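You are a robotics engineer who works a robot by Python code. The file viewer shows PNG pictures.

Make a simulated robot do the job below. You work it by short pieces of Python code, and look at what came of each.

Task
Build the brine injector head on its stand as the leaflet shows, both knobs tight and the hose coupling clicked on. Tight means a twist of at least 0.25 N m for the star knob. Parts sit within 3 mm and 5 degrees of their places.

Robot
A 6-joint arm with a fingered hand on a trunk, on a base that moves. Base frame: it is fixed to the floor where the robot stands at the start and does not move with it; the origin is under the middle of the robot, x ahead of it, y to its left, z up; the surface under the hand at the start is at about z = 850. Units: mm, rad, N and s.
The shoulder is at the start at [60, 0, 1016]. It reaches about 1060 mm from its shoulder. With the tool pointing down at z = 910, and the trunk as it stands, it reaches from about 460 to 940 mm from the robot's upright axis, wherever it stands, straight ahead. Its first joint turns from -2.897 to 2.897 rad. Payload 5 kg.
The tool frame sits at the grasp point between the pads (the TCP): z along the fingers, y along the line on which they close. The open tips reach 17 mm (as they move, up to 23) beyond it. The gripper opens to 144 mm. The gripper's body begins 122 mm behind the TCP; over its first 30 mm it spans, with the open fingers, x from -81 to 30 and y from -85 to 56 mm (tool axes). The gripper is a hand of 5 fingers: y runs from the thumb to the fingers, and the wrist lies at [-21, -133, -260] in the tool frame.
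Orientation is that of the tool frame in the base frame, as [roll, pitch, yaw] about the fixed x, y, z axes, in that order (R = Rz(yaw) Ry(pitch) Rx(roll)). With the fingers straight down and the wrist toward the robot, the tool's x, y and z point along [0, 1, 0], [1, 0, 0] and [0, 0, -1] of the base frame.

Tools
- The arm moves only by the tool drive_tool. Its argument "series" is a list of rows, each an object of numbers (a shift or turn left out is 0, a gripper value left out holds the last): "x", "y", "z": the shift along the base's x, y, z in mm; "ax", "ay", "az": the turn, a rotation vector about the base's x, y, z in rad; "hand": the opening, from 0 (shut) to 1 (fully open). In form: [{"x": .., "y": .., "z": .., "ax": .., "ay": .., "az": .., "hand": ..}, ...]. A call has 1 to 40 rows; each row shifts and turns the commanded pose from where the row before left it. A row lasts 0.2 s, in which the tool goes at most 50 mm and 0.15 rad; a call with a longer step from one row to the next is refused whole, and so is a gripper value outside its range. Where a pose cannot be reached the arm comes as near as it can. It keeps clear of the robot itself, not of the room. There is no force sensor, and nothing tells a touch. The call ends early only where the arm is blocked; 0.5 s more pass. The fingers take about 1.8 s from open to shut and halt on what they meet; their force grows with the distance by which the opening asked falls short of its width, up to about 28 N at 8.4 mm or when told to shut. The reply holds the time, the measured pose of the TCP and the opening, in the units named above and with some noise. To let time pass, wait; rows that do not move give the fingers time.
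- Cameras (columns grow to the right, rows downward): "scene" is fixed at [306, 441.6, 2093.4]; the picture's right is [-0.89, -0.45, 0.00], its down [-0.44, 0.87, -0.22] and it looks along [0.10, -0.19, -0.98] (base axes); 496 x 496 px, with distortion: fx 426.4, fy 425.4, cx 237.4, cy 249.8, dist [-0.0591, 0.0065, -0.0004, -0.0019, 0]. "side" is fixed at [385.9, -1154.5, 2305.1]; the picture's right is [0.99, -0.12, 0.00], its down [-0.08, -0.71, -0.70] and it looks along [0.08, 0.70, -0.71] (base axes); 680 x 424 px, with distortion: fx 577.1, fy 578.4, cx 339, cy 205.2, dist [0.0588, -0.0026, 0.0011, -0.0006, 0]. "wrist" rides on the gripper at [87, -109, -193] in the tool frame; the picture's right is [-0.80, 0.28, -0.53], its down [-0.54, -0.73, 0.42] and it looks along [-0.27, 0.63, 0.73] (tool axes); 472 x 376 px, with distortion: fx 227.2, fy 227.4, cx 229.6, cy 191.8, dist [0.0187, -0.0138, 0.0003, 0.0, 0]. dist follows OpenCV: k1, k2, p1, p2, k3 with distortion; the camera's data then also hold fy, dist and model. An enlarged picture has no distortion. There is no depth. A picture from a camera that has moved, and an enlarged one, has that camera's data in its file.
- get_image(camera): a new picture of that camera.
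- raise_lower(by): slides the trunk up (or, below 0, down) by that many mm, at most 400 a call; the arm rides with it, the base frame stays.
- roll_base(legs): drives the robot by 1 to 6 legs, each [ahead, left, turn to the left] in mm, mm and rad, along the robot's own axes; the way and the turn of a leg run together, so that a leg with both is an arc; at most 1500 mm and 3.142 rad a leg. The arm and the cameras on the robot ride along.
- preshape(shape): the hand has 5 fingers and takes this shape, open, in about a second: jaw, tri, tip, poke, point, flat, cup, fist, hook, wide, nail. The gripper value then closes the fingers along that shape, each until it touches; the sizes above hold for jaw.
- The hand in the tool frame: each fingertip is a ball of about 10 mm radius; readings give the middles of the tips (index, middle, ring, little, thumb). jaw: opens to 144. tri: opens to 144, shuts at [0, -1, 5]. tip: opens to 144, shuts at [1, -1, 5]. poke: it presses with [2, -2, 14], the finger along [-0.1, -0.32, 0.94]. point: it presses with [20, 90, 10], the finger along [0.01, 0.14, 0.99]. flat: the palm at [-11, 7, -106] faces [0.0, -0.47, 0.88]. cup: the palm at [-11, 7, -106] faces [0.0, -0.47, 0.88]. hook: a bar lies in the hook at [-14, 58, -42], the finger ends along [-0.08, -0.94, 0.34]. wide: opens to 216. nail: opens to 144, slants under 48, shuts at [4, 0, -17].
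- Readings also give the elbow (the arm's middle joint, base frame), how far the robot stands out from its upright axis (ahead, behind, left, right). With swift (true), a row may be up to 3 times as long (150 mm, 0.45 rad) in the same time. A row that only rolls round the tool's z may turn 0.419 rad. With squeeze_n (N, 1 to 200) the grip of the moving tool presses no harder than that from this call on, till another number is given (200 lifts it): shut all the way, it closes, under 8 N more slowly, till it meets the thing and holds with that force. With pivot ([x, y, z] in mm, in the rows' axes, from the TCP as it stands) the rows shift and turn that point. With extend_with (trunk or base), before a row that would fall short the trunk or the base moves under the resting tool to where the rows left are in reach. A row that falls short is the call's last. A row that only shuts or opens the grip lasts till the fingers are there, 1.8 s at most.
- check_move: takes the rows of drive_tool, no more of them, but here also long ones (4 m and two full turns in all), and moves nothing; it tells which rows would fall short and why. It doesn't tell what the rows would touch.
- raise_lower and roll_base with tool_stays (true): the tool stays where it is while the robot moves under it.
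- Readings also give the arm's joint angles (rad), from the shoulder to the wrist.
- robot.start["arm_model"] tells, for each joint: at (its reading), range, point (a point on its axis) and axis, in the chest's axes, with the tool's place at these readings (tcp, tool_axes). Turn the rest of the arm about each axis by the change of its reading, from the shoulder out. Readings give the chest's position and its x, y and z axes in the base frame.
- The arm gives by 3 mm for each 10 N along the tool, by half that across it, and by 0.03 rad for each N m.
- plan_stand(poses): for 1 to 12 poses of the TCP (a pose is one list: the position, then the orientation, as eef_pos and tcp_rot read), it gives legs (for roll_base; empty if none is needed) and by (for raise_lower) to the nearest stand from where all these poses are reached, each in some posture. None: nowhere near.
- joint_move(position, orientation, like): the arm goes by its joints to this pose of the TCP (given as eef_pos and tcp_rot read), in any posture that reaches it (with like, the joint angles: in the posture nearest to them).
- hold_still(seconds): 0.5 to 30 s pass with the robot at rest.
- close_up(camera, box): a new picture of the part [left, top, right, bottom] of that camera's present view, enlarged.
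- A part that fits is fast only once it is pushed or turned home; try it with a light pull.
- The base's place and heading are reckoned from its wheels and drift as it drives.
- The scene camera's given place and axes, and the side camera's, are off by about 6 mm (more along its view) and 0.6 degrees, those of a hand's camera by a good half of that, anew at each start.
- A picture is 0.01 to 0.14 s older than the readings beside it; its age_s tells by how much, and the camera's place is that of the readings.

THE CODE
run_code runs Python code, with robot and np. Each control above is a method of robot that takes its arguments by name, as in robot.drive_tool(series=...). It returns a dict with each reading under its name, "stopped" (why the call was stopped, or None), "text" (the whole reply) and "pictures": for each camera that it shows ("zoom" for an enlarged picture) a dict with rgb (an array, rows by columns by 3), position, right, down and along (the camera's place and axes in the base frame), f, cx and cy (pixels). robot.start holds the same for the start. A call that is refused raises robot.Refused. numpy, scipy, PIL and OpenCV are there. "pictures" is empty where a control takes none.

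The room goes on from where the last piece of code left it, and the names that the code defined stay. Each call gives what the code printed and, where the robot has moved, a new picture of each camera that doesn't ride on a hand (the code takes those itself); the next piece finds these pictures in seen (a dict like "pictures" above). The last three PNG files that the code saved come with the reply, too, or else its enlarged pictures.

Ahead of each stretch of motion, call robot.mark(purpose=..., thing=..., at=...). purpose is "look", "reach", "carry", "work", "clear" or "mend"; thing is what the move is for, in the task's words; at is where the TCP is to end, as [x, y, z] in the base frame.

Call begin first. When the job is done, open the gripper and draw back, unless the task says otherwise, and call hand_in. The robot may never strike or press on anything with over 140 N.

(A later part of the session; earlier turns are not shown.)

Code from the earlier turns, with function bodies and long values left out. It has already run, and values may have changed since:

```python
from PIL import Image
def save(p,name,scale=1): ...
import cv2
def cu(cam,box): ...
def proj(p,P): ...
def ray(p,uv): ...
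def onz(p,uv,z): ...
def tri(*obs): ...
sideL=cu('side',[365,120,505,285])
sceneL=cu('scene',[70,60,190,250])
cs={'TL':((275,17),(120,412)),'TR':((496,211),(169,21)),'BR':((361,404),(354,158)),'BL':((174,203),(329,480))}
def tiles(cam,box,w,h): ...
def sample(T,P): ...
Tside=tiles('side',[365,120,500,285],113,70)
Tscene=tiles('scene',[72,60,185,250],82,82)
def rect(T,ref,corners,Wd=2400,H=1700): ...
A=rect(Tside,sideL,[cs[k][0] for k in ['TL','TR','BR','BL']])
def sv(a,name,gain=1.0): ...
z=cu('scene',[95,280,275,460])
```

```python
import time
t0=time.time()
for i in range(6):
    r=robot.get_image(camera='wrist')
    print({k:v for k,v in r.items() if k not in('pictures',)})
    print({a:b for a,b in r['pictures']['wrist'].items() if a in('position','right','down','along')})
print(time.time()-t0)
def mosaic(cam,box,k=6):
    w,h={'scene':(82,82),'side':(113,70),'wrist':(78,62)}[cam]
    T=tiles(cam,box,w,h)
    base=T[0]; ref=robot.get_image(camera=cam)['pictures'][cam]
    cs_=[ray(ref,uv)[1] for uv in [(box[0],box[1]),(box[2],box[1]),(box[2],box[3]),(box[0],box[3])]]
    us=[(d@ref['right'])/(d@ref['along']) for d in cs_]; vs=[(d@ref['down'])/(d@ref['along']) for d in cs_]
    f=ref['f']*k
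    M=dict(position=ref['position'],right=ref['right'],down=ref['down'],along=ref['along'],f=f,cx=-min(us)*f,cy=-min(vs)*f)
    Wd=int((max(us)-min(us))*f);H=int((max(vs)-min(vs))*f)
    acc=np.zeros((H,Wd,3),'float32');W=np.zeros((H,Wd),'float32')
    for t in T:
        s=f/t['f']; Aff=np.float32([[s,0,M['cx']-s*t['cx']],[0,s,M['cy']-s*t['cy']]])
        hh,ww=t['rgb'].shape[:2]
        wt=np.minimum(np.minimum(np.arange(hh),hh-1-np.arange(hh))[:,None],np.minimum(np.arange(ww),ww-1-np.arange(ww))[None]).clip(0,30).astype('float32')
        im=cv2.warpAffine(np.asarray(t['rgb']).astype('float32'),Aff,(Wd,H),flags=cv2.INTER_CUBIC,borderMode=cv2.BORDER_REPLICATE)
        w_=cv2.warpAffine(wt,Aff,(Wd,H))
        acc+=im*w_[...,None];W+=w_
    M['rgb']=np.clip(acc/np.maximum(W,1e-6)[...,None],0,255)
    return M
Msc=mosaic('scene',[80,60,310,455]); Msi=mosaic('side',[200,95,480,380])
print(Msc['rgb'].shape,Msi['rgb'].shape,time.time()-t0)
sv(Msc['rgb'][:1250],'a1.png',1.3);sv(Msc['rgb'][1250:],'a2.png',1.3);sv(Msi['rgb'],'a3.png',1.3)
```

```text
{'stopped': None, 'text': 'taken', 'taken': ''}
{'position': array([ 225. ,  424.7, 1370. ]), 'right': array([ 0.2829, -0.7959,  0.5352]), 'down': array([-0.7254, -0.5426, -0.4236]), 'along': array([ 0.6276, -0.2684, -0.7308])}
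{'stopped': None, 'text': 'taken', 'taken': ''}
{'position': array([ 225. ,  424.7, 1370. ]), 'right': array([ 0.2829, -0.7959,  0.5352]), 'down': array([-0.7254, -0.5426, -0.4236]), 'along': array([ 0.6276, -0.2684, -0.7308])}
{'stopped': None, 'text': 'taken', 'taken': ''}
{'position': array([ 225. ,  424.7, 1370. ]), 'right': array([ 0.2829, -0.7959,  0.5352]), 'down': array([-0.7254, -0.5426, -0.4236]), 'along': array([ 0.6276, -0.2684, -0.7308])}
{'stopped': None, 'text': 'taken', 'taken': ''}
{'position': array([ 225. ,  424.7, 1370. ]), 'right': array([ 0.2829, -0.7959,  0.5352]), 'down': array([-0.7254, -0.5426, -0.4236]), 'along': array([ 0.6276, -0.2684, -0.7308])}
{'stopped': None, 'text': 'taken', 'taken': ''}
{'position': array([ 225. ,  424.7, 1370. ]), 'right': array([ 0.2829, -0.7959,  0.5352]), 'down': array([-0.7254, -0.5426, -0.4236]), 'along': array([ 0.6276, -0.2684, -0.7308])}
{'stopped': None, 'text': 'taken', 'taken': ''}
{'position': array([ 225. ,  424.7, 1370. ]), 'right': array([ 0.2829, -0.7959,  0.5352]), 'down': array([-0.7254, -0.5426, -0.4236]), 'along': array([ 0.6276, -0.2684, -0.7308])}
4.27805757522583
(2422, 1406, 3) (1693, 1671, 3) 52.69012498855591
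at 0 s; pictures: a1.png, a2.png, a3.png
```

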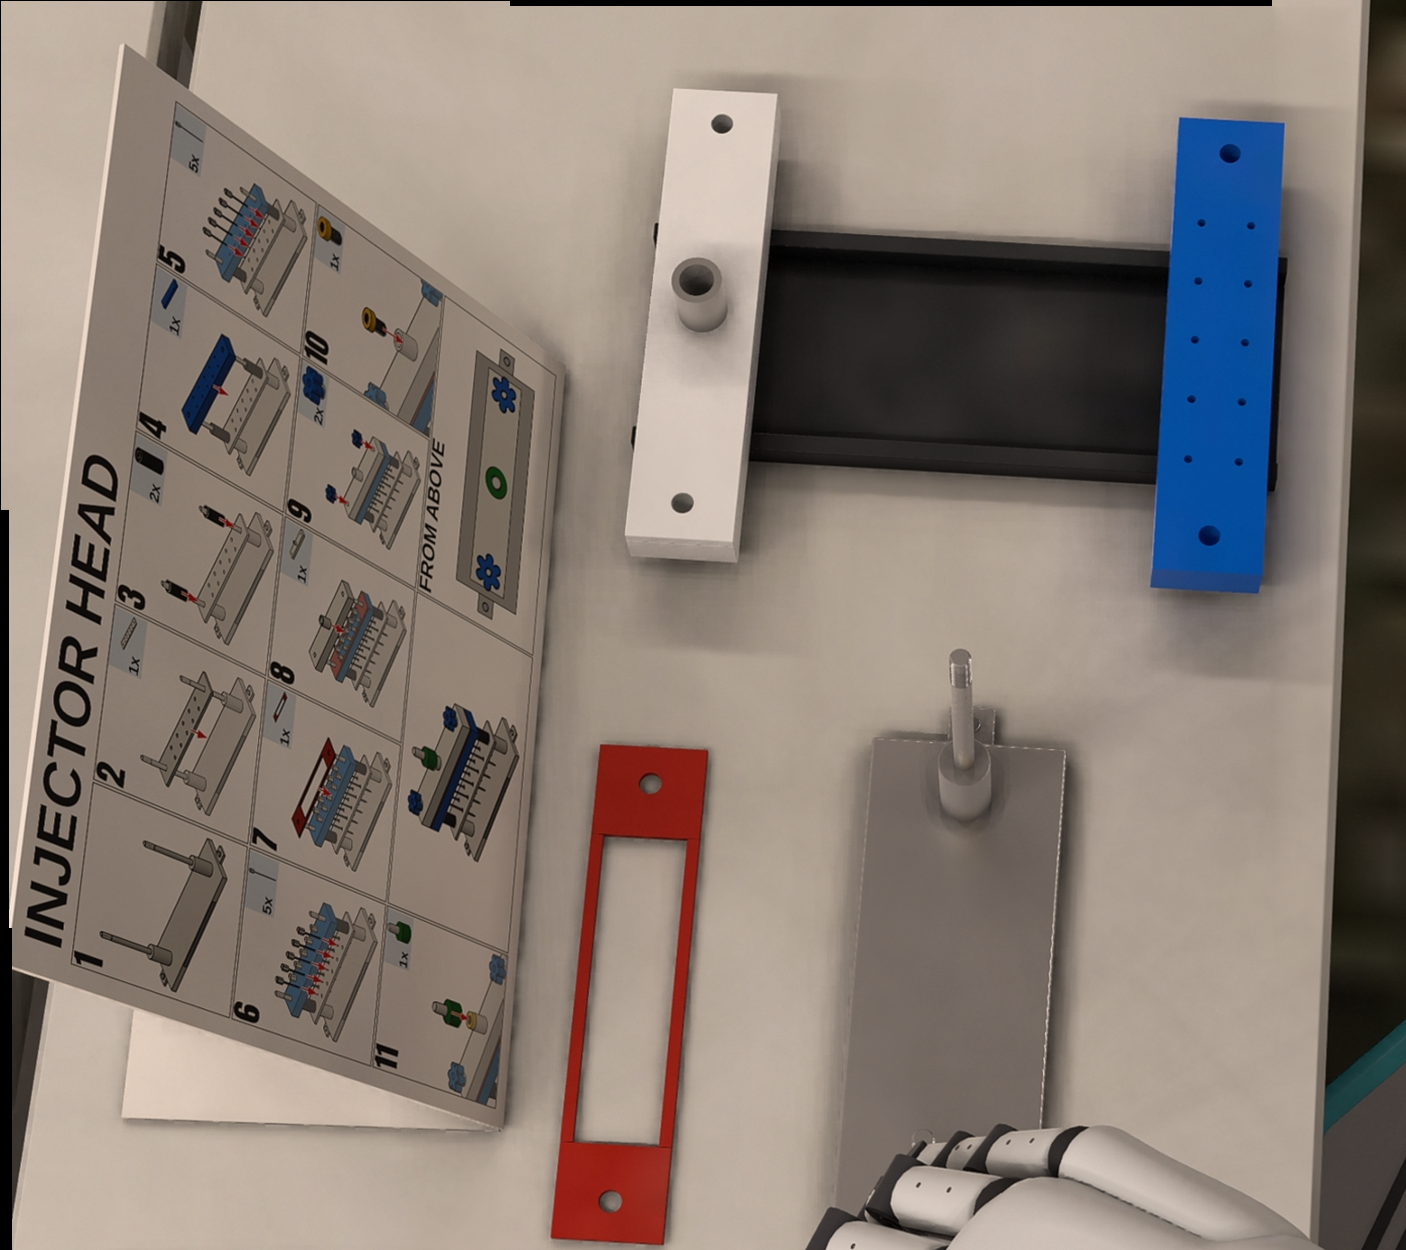

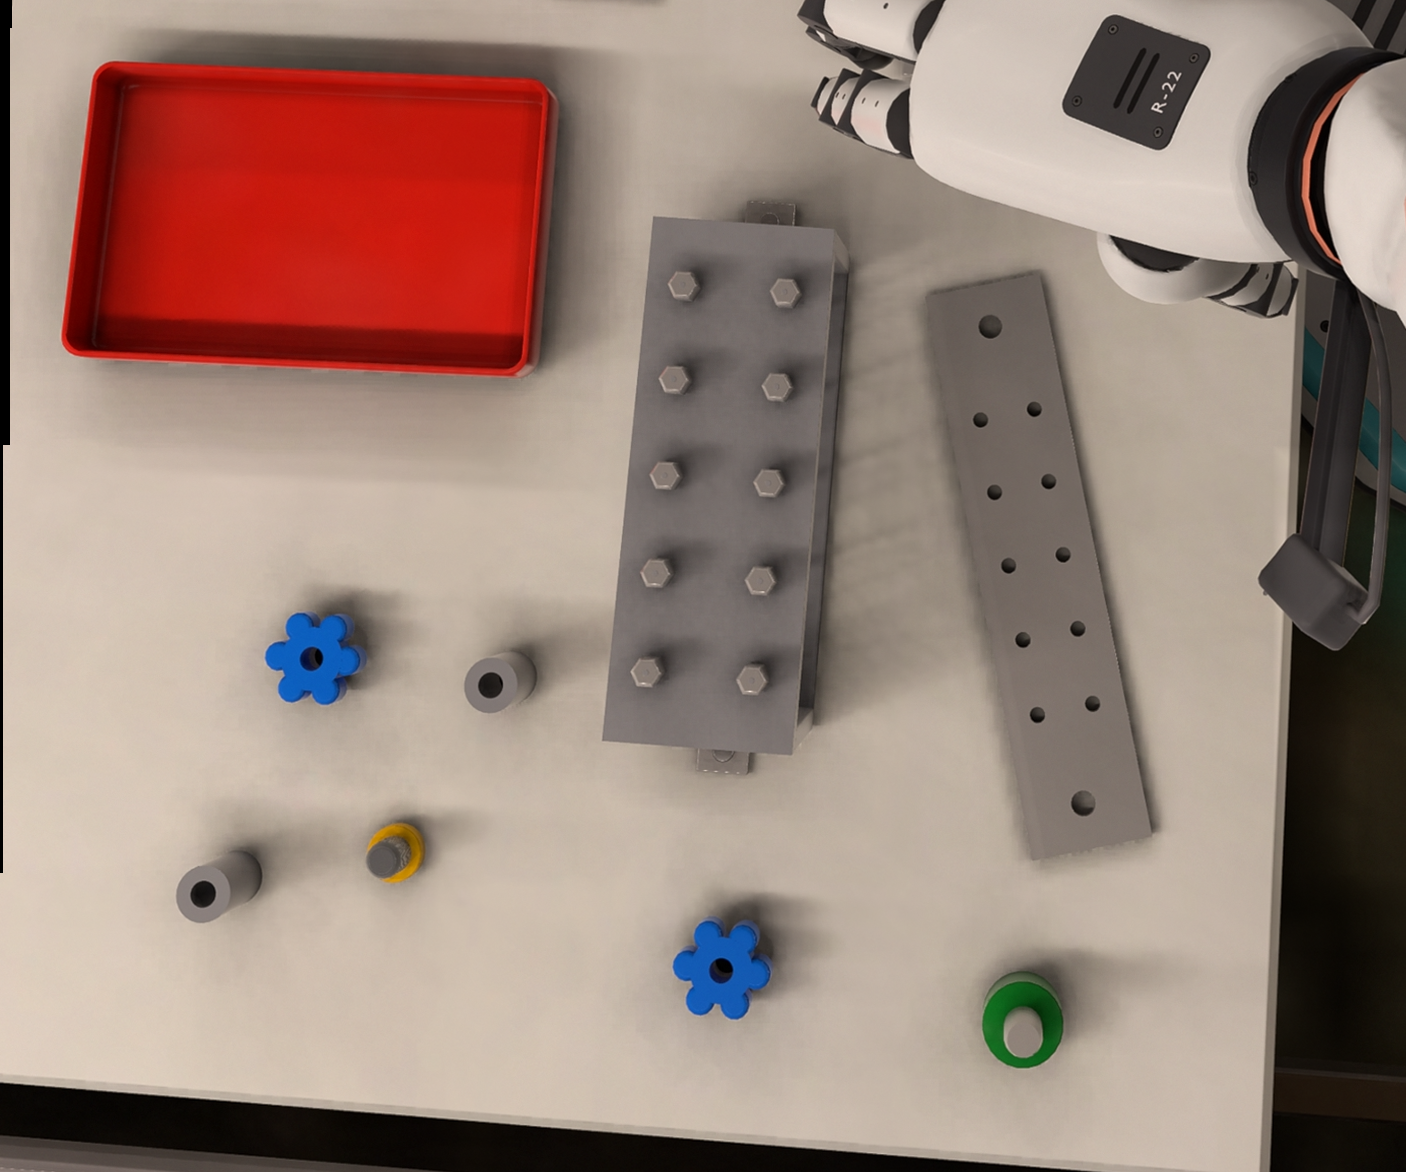

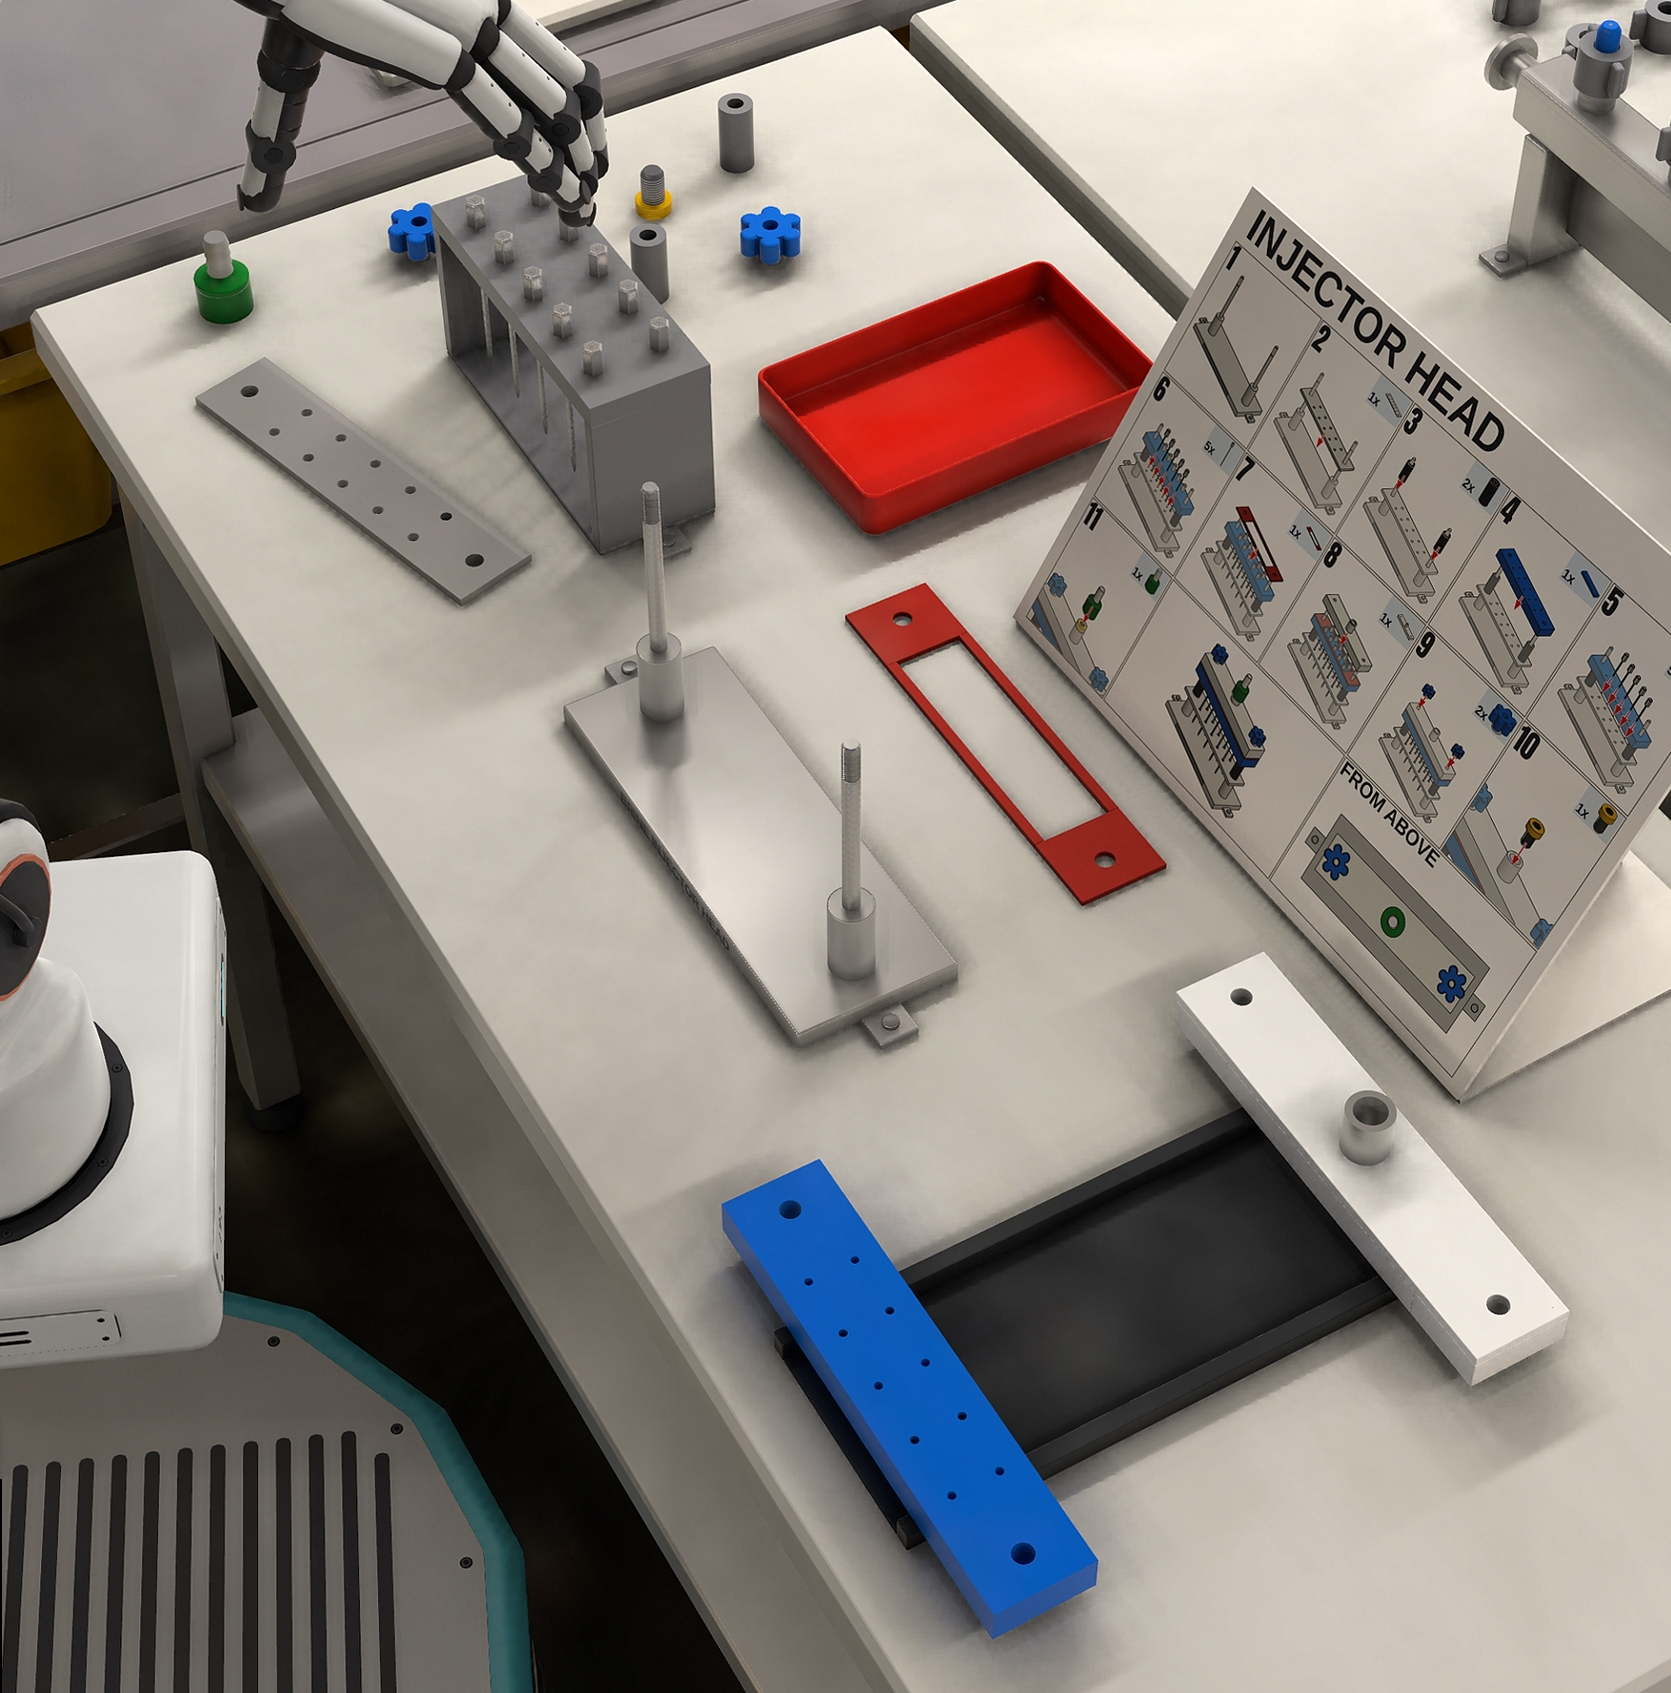

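```python
Mw0=mosaic('wrist',[0,60,380,330],k=5)
print(Mw0['rgb'].shape)
sv(Mw0['rgb'],'a1.png',1.3)
```

```text
Traceback (most recent call last):
  File "code7", line 2, in <module>
    Mw0=mosaic('wrist',[0,60,380,330],k=5)
  File "code6", line 12, in mosaic
    T=tiles(cam,box,w,h)
  File "code3", line 7, in tiles
    T.append(cu(cam,[int(x),int(y),int(x)+w,int(y)+h]))
             ~~^^^^^^^^^^^^^^^^^^^^^^^^^^^^^^^^^^^^^^^
  File "code2", line 4, in cu
    r=robot.close_up(camera=cam,box=box); return r['pictures']['zoom']
Refused: 385 is not a number from 0 to 376
at 0 s; pictures: 073_zoom.png, 074_zoom.png, 075_zoom.png
```

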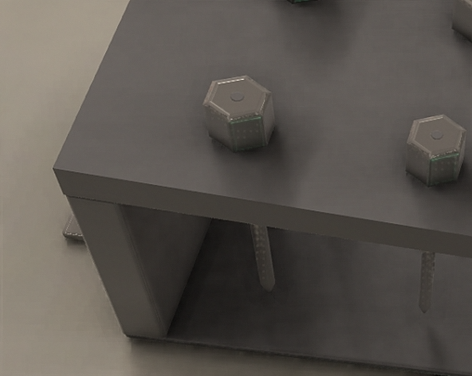

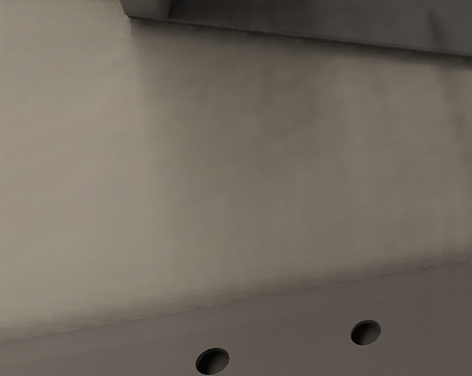

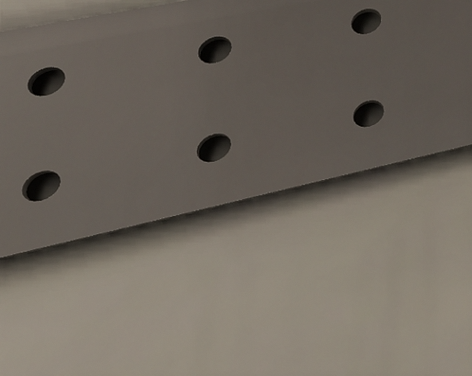

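```python
SZ={'scene':(496,496),'side':(680,424),'wrist':(472,376)}
def tiles(cam,box,w,h):
    T=[];Wd,H=SZ[cam]
    nx=max(1,int(np.ceil((box[2]-box[0]-w)/(w*0.88)))+1); ny=max(1,int(np.ceil((box[3]-box[1]-h)/(h*0.88)))+1)
    for x in np.linspace(box[0],max(box[0],box[2]-w),nx):
        for y in np.linspace(box[1],max(box[1],box[3]-h),ny):
            x=int(np.clip(round(x),0,Wd-w));y=int(np.clip(round(y),0,H-h))
            T.append(cu(cam,[x,y,x+w,y+h]))
    return T
Mw0=mosaic('wrist',[0,60,380,330],k=5)
print(Mw0['rgb'].shape)
sv(Mw0['rgb'],'a1.png',1.4)
```

```text
(1349, 1896, 3)
at 0 s; pictures: a1.png
```

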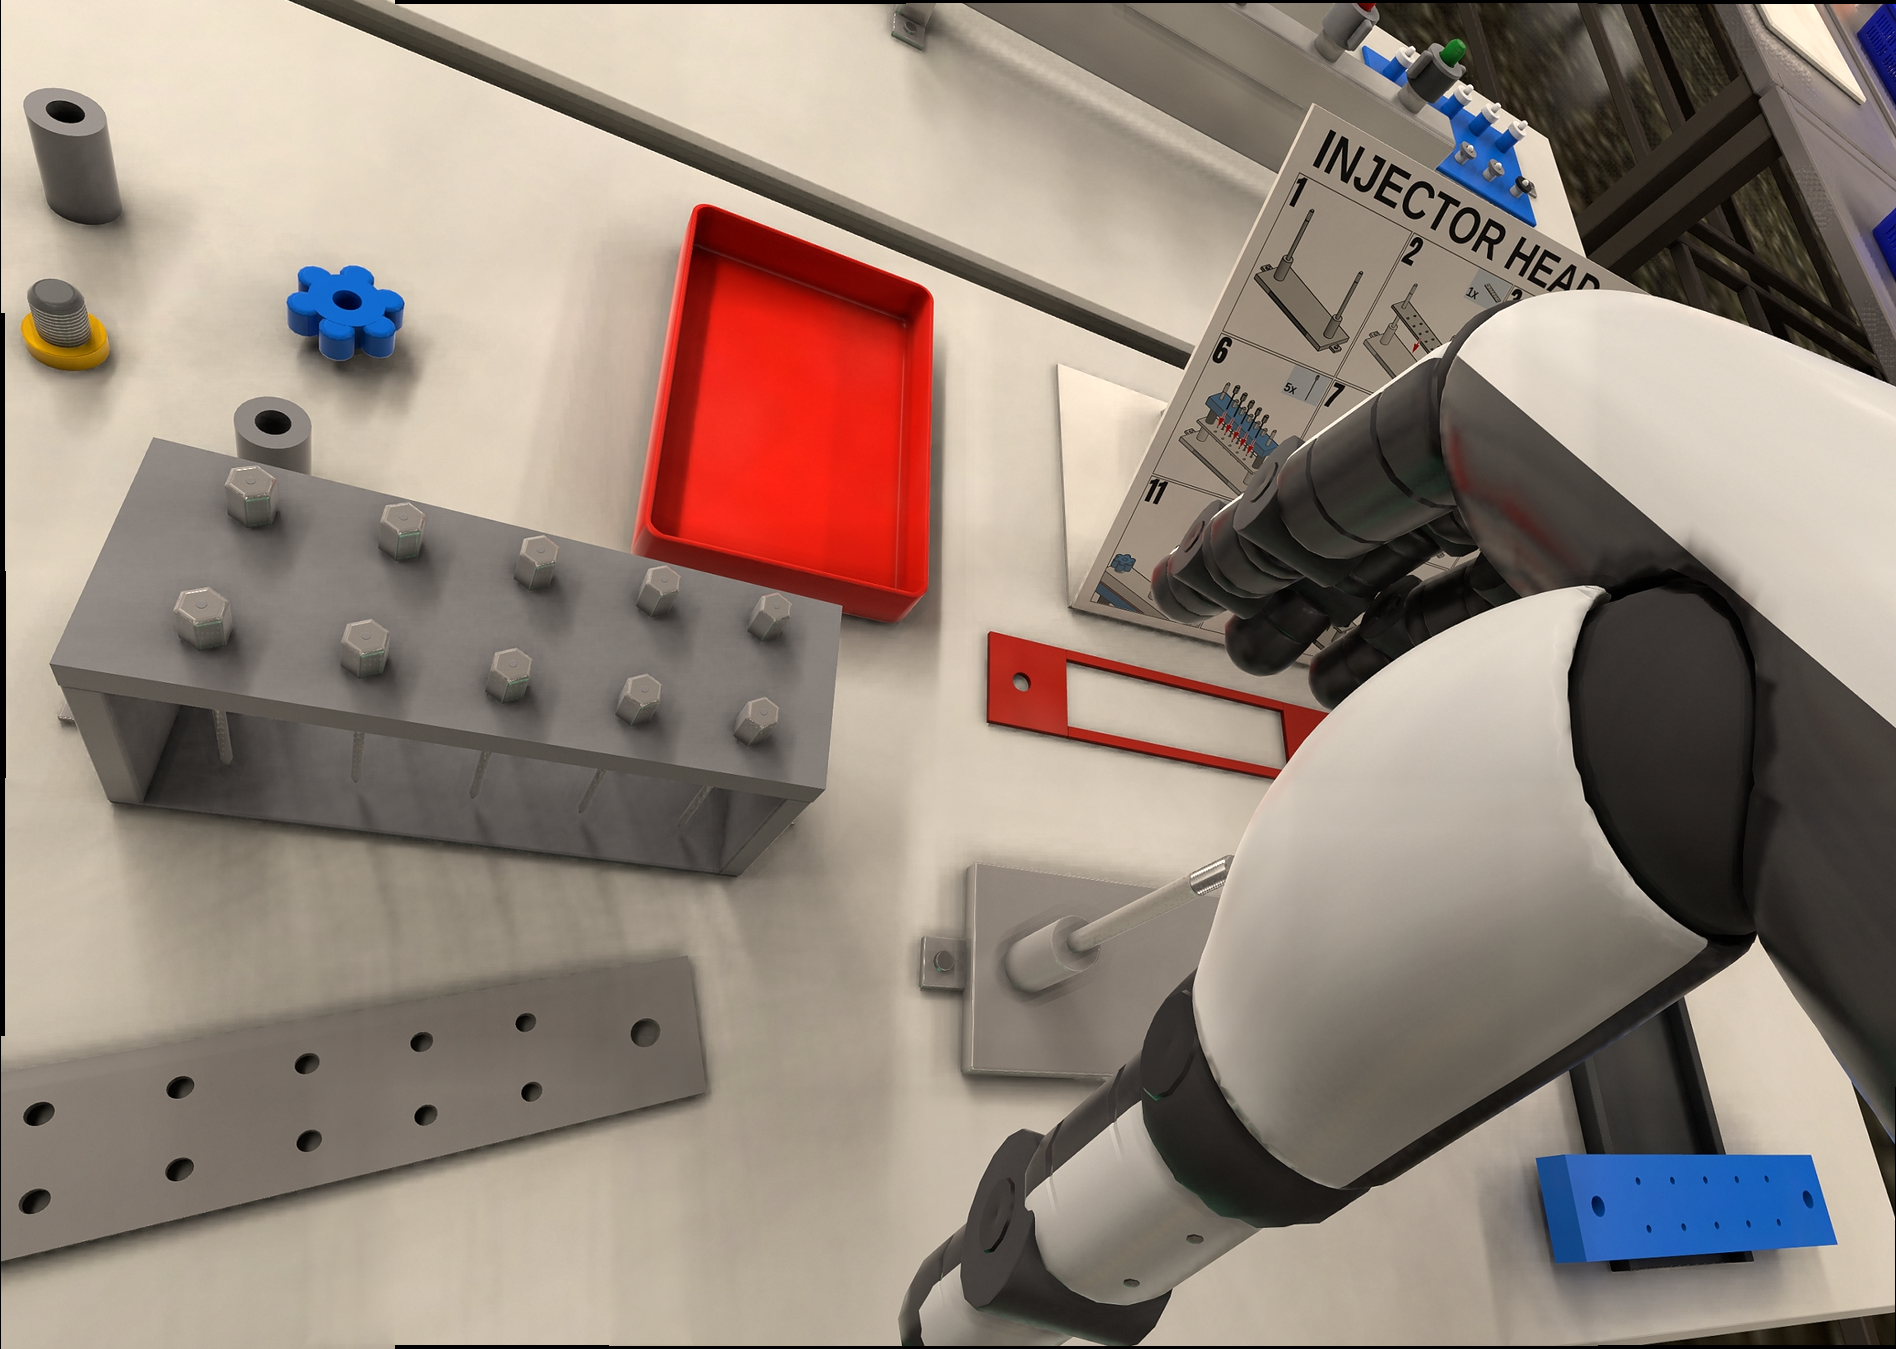

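```python
from scipy.ndimage import map_coordinates, gaussian_filter
from scipy.optimize import least_squares
from scipy.spatial.transform import Rotation as Rot
def ell(M,uv,r,sign=1,lo=0.45,hi=1.6,ret=False):
    im=np.asarray(M['rgb'],'float32'); c=np.array(uv,float)
    x0=int(max(0,c[0]-3*r-6));y0=int(max(0,c[1]-3*r-6))
    sub=im[y0:int(c[1]+3*r+6),x0:int(c[0]+3*r+6)]
    sub=np.stack([gaussian_filter(sub[...,i],0.6) for i in range(3)],-1)
    for it in range(2):
        pts=[]
        rs=np.arange(lo*r,hi*r,0.2)
        for a in np.linspace(0,2*np.pi,72,endpoint=False):
            X=c[0]-x0+rs*np.cos(a);Y=c[1]-y0+rs*np.sin(a)
            v=np.stack([map_coordinates(sub[...,i],[Y,X],order=1,mode='nearest') for i in range(3)],-1)
            g=np.gradient(v,axis=0)
            g=np.linalg.norm(g,axis=1) if sign==0 else sign*g.sum(1)
            g=gaussian_filter(g,2)
            k=np.argmax(g); pts.append([X[k]+x0,Y[k]+y0])
        pts=np.array(pts)
        def res(p):
            d=pts-p[:2]; q=np.c_[p[2]*d[:,0]+p[3]*d[:,1],p[3]*d[:,0]+p[4]*d[:,1]]
            n=np.linalg.norm(q,axis=1); return (n-1)*np.linalg.norm(d,axis=1)/n
        rr=np.median(np.linalg.norm(pts-c,axis=1))
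        s=least_squares(res,[c[0],c[1],1/rr,0,1/rr],loss='cauchy',f_scale=0.3,x_scale=[1,1,.01,.01,.01])
        c=s.x[:2]
    ax=1/np.linalg.eigvalsh([[s.x[2],s.x[3]],[s.x[3],s.x[4]]])
    return (c,ax,np.median(abs(s.fun))) if ret else c
F={}
def add(n,sc=None,si=None,w=None,r=None,sign=1):
    F[n]={}
    for key,M,uv,i in (('sc',Msc,sc,0),('si',Msi,si,1),('w0',Mw0,w,2)):
        if uv is None: continue
        if r:
            c,ax,e=ell(M,uv,r[i],sign,ret=True)
            if np.linalg.norm(c-uv)>1.5 or e>0.3: print('?',n,key,uv,c.round(1),ax.round(1),round(e,2))
            if np.linalg.norm(c-uv)<2.5: F[n][key]=(c,0.3); F[n][key+'_ax']=ax; continue
        F[n][key]=(np.array(uv,float),1.0)
o=lambda x,y:(x,y+1250)
add('PB0',o(990,326),(474,561),(645,1032),(12,8,14))
add('PB1',o(1083,803),(249,391),None,(12,8,14))
for i,(a,b,c) in enumerate(zip([(980,419),(994,492),(1008,565),(1022,639),(1037,715)],[(446,516),(410,489),(375,463),(341,437),(307,412)],[(525,1022),(421,1041),(306,1063),(180,1087),(38,1113)])): add('Pf%d'%i,o(*a),b,c,(7.5,5,11))
for i,(a,b,c) in enumerate(zip([(1034,408),(1048,481),(1062,554),(1077,628),(1092,703)],[(413,537),(378,510),(343,483),(308,457),(274,431)],[(531,1091),(425,1114),(309,1140),(179,1169),(34,1201)])): add('Pn%d'%i,o(*a),b,c,(7.5,5,11))
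add('G0',(610,1201),(902,619),(1021,681),(11,8,9),0);add('G1',(650,783),(1104,860),None,(11,9,9),0)
add('B0',(1209,535),(790,1209),(1598,1206),(10,10,8));add('B1',(1229,153),(1023,1553),(1808,1199),(10,11,7))
for i,(a,b,c) in enumerate(zip([(1188,459),(1191,399),(1195,339),(1198,281),(1201,222)],[(855,1260),(889,1310),(925,1362),(962,1416),(999,1471)],[(1638,1181),(1672,1180),(1705,1180),(1736,1179),(1766,1179)])): add('Bf%d'%i,a,b,c,(4,4,3))
for i,(a,b,c) in enumerate(zip([(1239,462),(1242,402),(1245,342),(1248,283),(1251,225)],[(808,1282),(843,1333),(878,1386),(914,1440),(951,1495)],[(1649,1228),(1683,1227),(1717,1225),(1748,1223),(1778,1222)])): add('Bn%d'%i,a,b,c,(4,4,3))
add('W0',(682,502),(1241,996),None,(10,10,0));add('W1',(722,123),(1498,1304),None,(10,11,0));add('Wp',(696,277),(1371,1108),None,(16,16,0))
add('SA',o(490,684),(648,235),(273,422),(12,7,14));add('SB',o(203,894),(736,103),(65,111),(12,7,14))
add('KA',o(311,657),(771,225),(347,299),(11,7,12));add('KB',o(721,969),(418,221),None,(11,7,0))
for i,(a,b,c) in enumerate(zip([(786,292),(777,387),(769,483),(760,580),(752,680)],[(593,349),(562,311),(533,274),(504,238),(475,204)],[(764,713),(644,690),(513,664),(367,636),(202,604)])): add('Nn%d'%i,o(*a),b,c)
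for i,(a,b,c) in enumerate(zip([(683,285),(674,380),(665,475),(655,573),(645,673)],[(659,325),(628,288),(598,251),None,None],[(776,607),(663,580),(540,550),(403,518),(251,482)])): add('Nf%d'%i,o(*a),b,c)
add('postR',(960,659),(851,745))
add('boltL',None,(629,667),(943,960))
add('LTL',(11,968),(1253,187),(1311,104))
add('str',o(383,860),(652,171),(52,294))
add('cpl',o(1023,1038),(215,237))
def corr(M,d):
    R=Rot.from_rotvec(d[3:]).as_matrix(); N=dict(M)
    N['position']=M['position']+d[:3]
    B=np.c_[M['right'],M['down'],M['along']]; U,_,Vt=np.linalg.svd(B); B=R@U@Vt
    N['right'],N['down'],N['along']=B.T
    return N
names=list(F); MM={'sc':Msc,'si':Msi,'w0':Mw0}
X0=np.array([tri(*[(MM[k],F[n][k][0]) for k in MM if k in F[n]])[0] for n in names])
def resid(p):
    out=[];cams={k:corr(MM[k],p[6*i:6*i+6]) for i,k in enumerate(MM)}
    X=p[18:].reshape(-1,3)
    for i,k in enumerate(MM):
        sp,sr=(2,0.004) if k=='w0' else (5,0.007)
        out+=list(p[6*i:6*i+3]/sp)+list(p[6*i+3:6*i+6]/sr)
        idx=[j for j,n in enumerate(names) if k in F[n]]
        uv=proj(cams[k],X[idx]); out+=list(((uv-np.array([F[names[j]][k][0] for j in idx]))/np.array([F[names[j]][k][1] for j in idx])[:,None]).ravel())
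    for grp in (['PB0','PB1']+['Pf%d'%i for i in range(5)]+['Pn%d'%i for i in range(5)],['G0','G1'],['B0','B1']+['Bf%d'%i for i in range(5)]+['Bn%d'%i for i in range(5)],['W0','W1'],['SA','SB'],['KA','KB']):
        z=X[[names.index(n) for n in grp],2]; out+=list((z-z.mean())/0.05)
    return np.array(out)
s=least_squares(resid,np.r_[np.zeros(18),X0.ravel()],loss='soft_l1',x_scale='jac')
print(s.x[:18].reshape(3,6).round(4),np.sqrt(np.mean(s.fun**2)))
X={n:s.x[18:].reshape(-1,3)[i] for i,n in enumerate(names)}
CM={k:corr(MM[k],s.x[6*i:6*i+6]) for i,k in enumerate(MM)}
for n in names:
    d=[2*F[n][k+'_ax'].max()*((X[n]-CM[k]['position'])@CM[k]['along'])/CM[k]['f'] for k in ('sc','si') if k+'_ax' in F[n]]
    print(n,X[n].round(1),np.round(d,1),[np.round(proj(CM[k],X[n])[0]-F[n][k][0],1).tolist() for k in MM if k in F[n]])
```

```text
? G0 w0 (1021, 681) [1019.8  682.1] [9.9 6.4] 0.18
? Wp sc (696, 277) [694.7 276.1] [19.5 18.5] 0.4
? Wp si (1371, 1108) [1369.3 1107.3] [20.1 16.8] 0.27
[[ 3.7136e+00  5.1578e+00  1.6007e+00  2.2000e-03 -1.0900e-02  4.2000e-03]
 [ 2.1725e+00  2.6587e+00  2.2464e+00  2.8000e-03  6.1000e-03 -9.0000e-04]
 [-8.6730e-01 -1.0797e+00 -5.9660e-01 -1.9000e-03  2.5000e-03 -5.8000e-03]] 0.5695480778021168
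PB0 [344.3 378.6 858.8] [11.2 11.3] [[-0.0, 0.2], [-0.0, 0.0], [0.2, -0.0]]
PB1 [209.2 552.7 858.8] [11.6 11.2] [[0.0, -0.0], [0.0, -0.0]]
Pf0 [328.9 419.7 858.8] [7. 7.] [[0.0, 0.2], [-0.1, 0.1], [0.1, -0.1]]
Pf1 [308.  446.7 858.8] [7.1 6.7] [[-0.0, 0.1], [-0.0, 0.0], [0.1, -0.0]]
Pf2 [287.1 473.6 858.8] [7.2 6.7] [[0.1, 0.0], [-0.1, -0.0], [0.0, -0.1]]
Pf3 [266.2 500.5 858.8] [7.2 6.7] [[0.0, -0.1], [0.0, -0.0], [-0.1, -0.0]]
Pf4 [245.4 527.4 858.8] [7.3 6.8] [[-0.0, -0.2], [0.0, 0.0], [-0.1, 0.0]]
Pn0 [308.3 403.8 858.8] [7.1 6.8] [[0.1, 0.3], [-0.1, 0.1], [0.1, -0.2]]
Pn1 [287.4 430.7 858.8] [7.1 6.8] [[0.1, 0.2], [-0.0, 0.1], [0.1, -0.1]]
Pn2 [266.5 457.6 858.8] [7.1 6.6] [[0.0, -0.0], [-0.0, 0.0], [-0.0, -0.0]]
Pn3 [245.7 484.5 858.8] [7.2 6.8] [[-0.1, -0.1], [0.0, 0.1], [-0.1, 0.0]]
Pn4 [224.8 511.4 858.8] [7.3 6.8] [[-0.1, -0.2], [0.1, -0.0], [-0.1, 0.1]]
G0 [594.8 299.1 855.9] [11.6 11.5] [[-0.1, 0.2], [-0.3, 0.5], [0.4, -0.3]]
G1 [681.3  96.6 855.9] [11.2 11.6] [[-0.3, -0.1], [-0.6, 0.1]]
B0 [ 479.5 -140.6  889. ] [11.1 11. ] [[0.1, 0.1], [-0.0, -0.1], [0.2, -0.1]]
B1 [ 564.4 -343.9  889. ] [11.1 11.2] [[0.1, -0.1], [0.1, -0.2], [-0.0, 0.1]]
Bf0 [ 507.7 -174.3  889. ] [4.1 4.1] [[0.0, 0.0], [-0.0, -0.0], [0.1, -0.1]]
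Bf1 [ 520.8 -205.6  889. ] [4.2 4.3] [[0.0, -0.0], [-0.0, -0.0], [-0.0, 0.0]]
Bf2 [ 534.  -237.1  889. ] [4.1 4.2] [[-0.0, 0.0], [0.0, 0.1], [-0.0, 0.0]]
Bf3 [ 547.1 -268.5  889. ] [4.1 4.1] [[-0.0, -0.0], [-0.1, 0.1], [-0.2, -0.1]]
Bf4 [ 560.2 -300.   889. ] [4.  4.2] [[0.1, -0.1], [0.1, -0.1], [-0.1, 0.1]]
Bn0 [ 483.7 -184.4  889. ] [4.  4.1] [[-0.1, 0.2], [0.0, 0.1], [0.1, 0.0]]
Bn1 [ 496.8 -215.8  889. ] [4.1 4.2] [[-0.1, 0.0], [-0.0, 0.1], [0.0, -0.0]]
Bn2 [ 510.  -247.2  889. ] [4.1 4.1] [[-0.1, 0.1], [-0.0, 0.1], [-0.0, 0.0]]
Bn3 [ 523.1 -278.6  889. ] [4.2 4.2] [[-0.0, 0.0], [0.0, 0.0], [-0.0, 0.1]]
Bn4 [ 536.2 -310.1  889. ] [4.  4.2] [[0.1, -0.1], [0.1, -0.1], [-0.1, 0.1]]
W0 [729.  -36.  890.1] [11.5 11.6] [[0.0, 0.1], [0.1, 0.0]]
W1 [ 814.  -239.3  890. ] [11.5 11.8] [[-0.1, -0.1], [-0.2, 0.0]]
Wp [ 771.4 -137.8  921.1] [20. 20.] [[1.1, 0.1], [1.4, -0.1]]
SA [471.7 623.7 902.9] [11.7 11.1] [[0.3, 0.1], [0.1, -0.0], [0.0, -0.1]]
SB [542.2 758.3 902.9] [12.  11.1] [[0.0, -0.0], [0.2, -0.1], [-0.1, 0.1]]
KA [554.3 654.2 878.9] [11.1 10.5] [[-0.1, -0.1], [0.0, 0.0], [-0.1, 0.1]]
KB [323.7 687.6 878.9] [11.2 10.6] [[0.1, -0.0], [0.1, -0.2]]
Nn0 [425.7 411.8 989.1] [] [[-0.4, -1.1], [-0.5, -0.2], [-0.5, 0.1]]
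Nn1 [410.3 449.2 988.9] [] [[0.0, -0.5], [0.1, -0.2], [-0.3, 0.1]]
Nn2 [395.  486.1 989. ] [] [[-0.6, -0.5], [-0.2, -0.4], [-0.2, 0.4]]
Nn3 [379.7 523.1 988.9] [] [[-0.3, -0.0], [0.1, -0.4], [-0.0, 0.4]]
Nn4 [364.  560.2 988.9] [] [[-0.6, 0.0], [0.5, -1.9], [0.0, 1.2]]
Nf0 [466.4 429.1 988.9] [] [[0.0, -0.6], [0.2, -0.3], [-0.5, 0.1]]
Nf1 [451.  466.4 988.6] [] [[-0.2, -0.5], [0.3, -0.6], [-0.4, 0.5]]
Nf2 [435.6 503.2 989.1] [] [[-0.3, 0.1], [0.2, -0.6], [0.1, 0.6]]
Nf3 [420.3 540.4 988.7] [] [[0.0, 0.0], [0.0, 0.0]]
Nf4 [405.1 577.7 988. ] [] [[-0.1, -0.5], [-0.3, -0.0]]
postR [ 532.    33.7 1035. ] [] [[0.1, 0.0], [0.1, -0.0]]
boltL [430.5 275.9 859.3] [] [[0.2, -0.1], [-0.0, 0.1]]
LTL [ 796.1  353.7 1116.7] [] [[-1.6, -0.8], [-2.5, -0.6], [-0.4, 2.0]]
str [480.5 714.5 884.6] [] [[-0.3, 0.9], [-1.1, -0.0], [0.8, 0.1]]
cpl [194.  646.5 910.7] [] [[-0.0, -0.0], [-0.0, 0.0]]
at 0 s; pictures: none, as the robot has not moved
```

```python
from PIL import ImageDraw
def crop(M,c,half,scale,pts=None,gain=1.3,lines=None,grid=True):
    hx,hy=(half,half) if np.isscalar(half) else half
    x0=int(round(c[0]-hx));y0=int(round(c[1]-hy))
    A_=np.float32([[scale,0,-x0*scale+(scale-1)/2],[0,scale,-y0*scale+(scale-1)/2]])
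    im=cv2.warpAffine(np.asarray(M['rgb'],'float32'),A_,(int(2*hx*scale),int(2*hy*scale)),flags=cv2.INTER_CUBIC)
    im=Image.fromarray(np.clip(im*gain,0,255).astype('uint8'));d=ImageDraw.Draw(im)
    T=lambda p:((p[0]-x0)*scale+(scale-1)/2,(p[1]-y0)*scale+(scale-1)/2)
    if grid:
        st=10 if scale>=4 else (20 if scale>=2 else 50)
        for x in range((x0//st+1)*st,int(x0+2*hx),st):
            X_=T((x,0))[0]; d.line([(X_,0),(X_,6)],fill=(255,255,0)); 
            if (x//st)%2==0: d.text((X_+2,4),str(x),fill=(255,255,0))
        for y in range((y0//st+1)*st,int(y0+2*hy),st):
            Y_=T((0,y))[1]; d.line([(0,Y_),(6,Y_)],fill=(255,255,0)); 
            if (y//st)%2==0: d.text((8,Y_-5),str(y),fill=(255,255,0))
    if pts is not None:
        for p in pts:
            x,y=T(p); d.ellipse([x-1.2,y-1.2,x+1.2,y+1.2],fill=(0,255,0))
    if lines is not None:
        for L in lines: d.line([T(p) for p in L],fill=(0,255,255),width=1)
    return im
def sheet(ims,name,cols=3):
    w=max(i.width for i in ims);h=max(i.height for i in ims);rows=(len(ims)+cols-1)//cols
    S=Image.new('RGB',(w*min(cols,len(ims)),h*rows))
    for k,i in enumerate(ims): S.paste(i,((k%cols)*w,(k//cols)*h))
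    S.save(name)
sheet([crop(Msi,(851,765),40,6),crop(Msi,(851,930),60,4),crop(Msc,(960,675),40,6),crop(Msi,(652,192),40,6),crop(Msi,(222,277),60,4),crop(Msi,(771,235),40,6)],'a1.png')
sheet([crop(Msi,(420,120),(240,120),3),crop(Mw0,(1260,580),(240,120),3)],'a2.png',1)
sheet([crop(Msi,(560,410),80,3),crop(Mw0,(210,680),120,2),crop(Mw0,(62,325),60,4),crop(Msi,(1370,1125),60,4),crop(Mw0,(1110,925),120,2),crop(Mw0,(345,315),80,3)],'a3.png')
```

```text
at 0 s; pictures: a1.png, a2.png, a3.png
```

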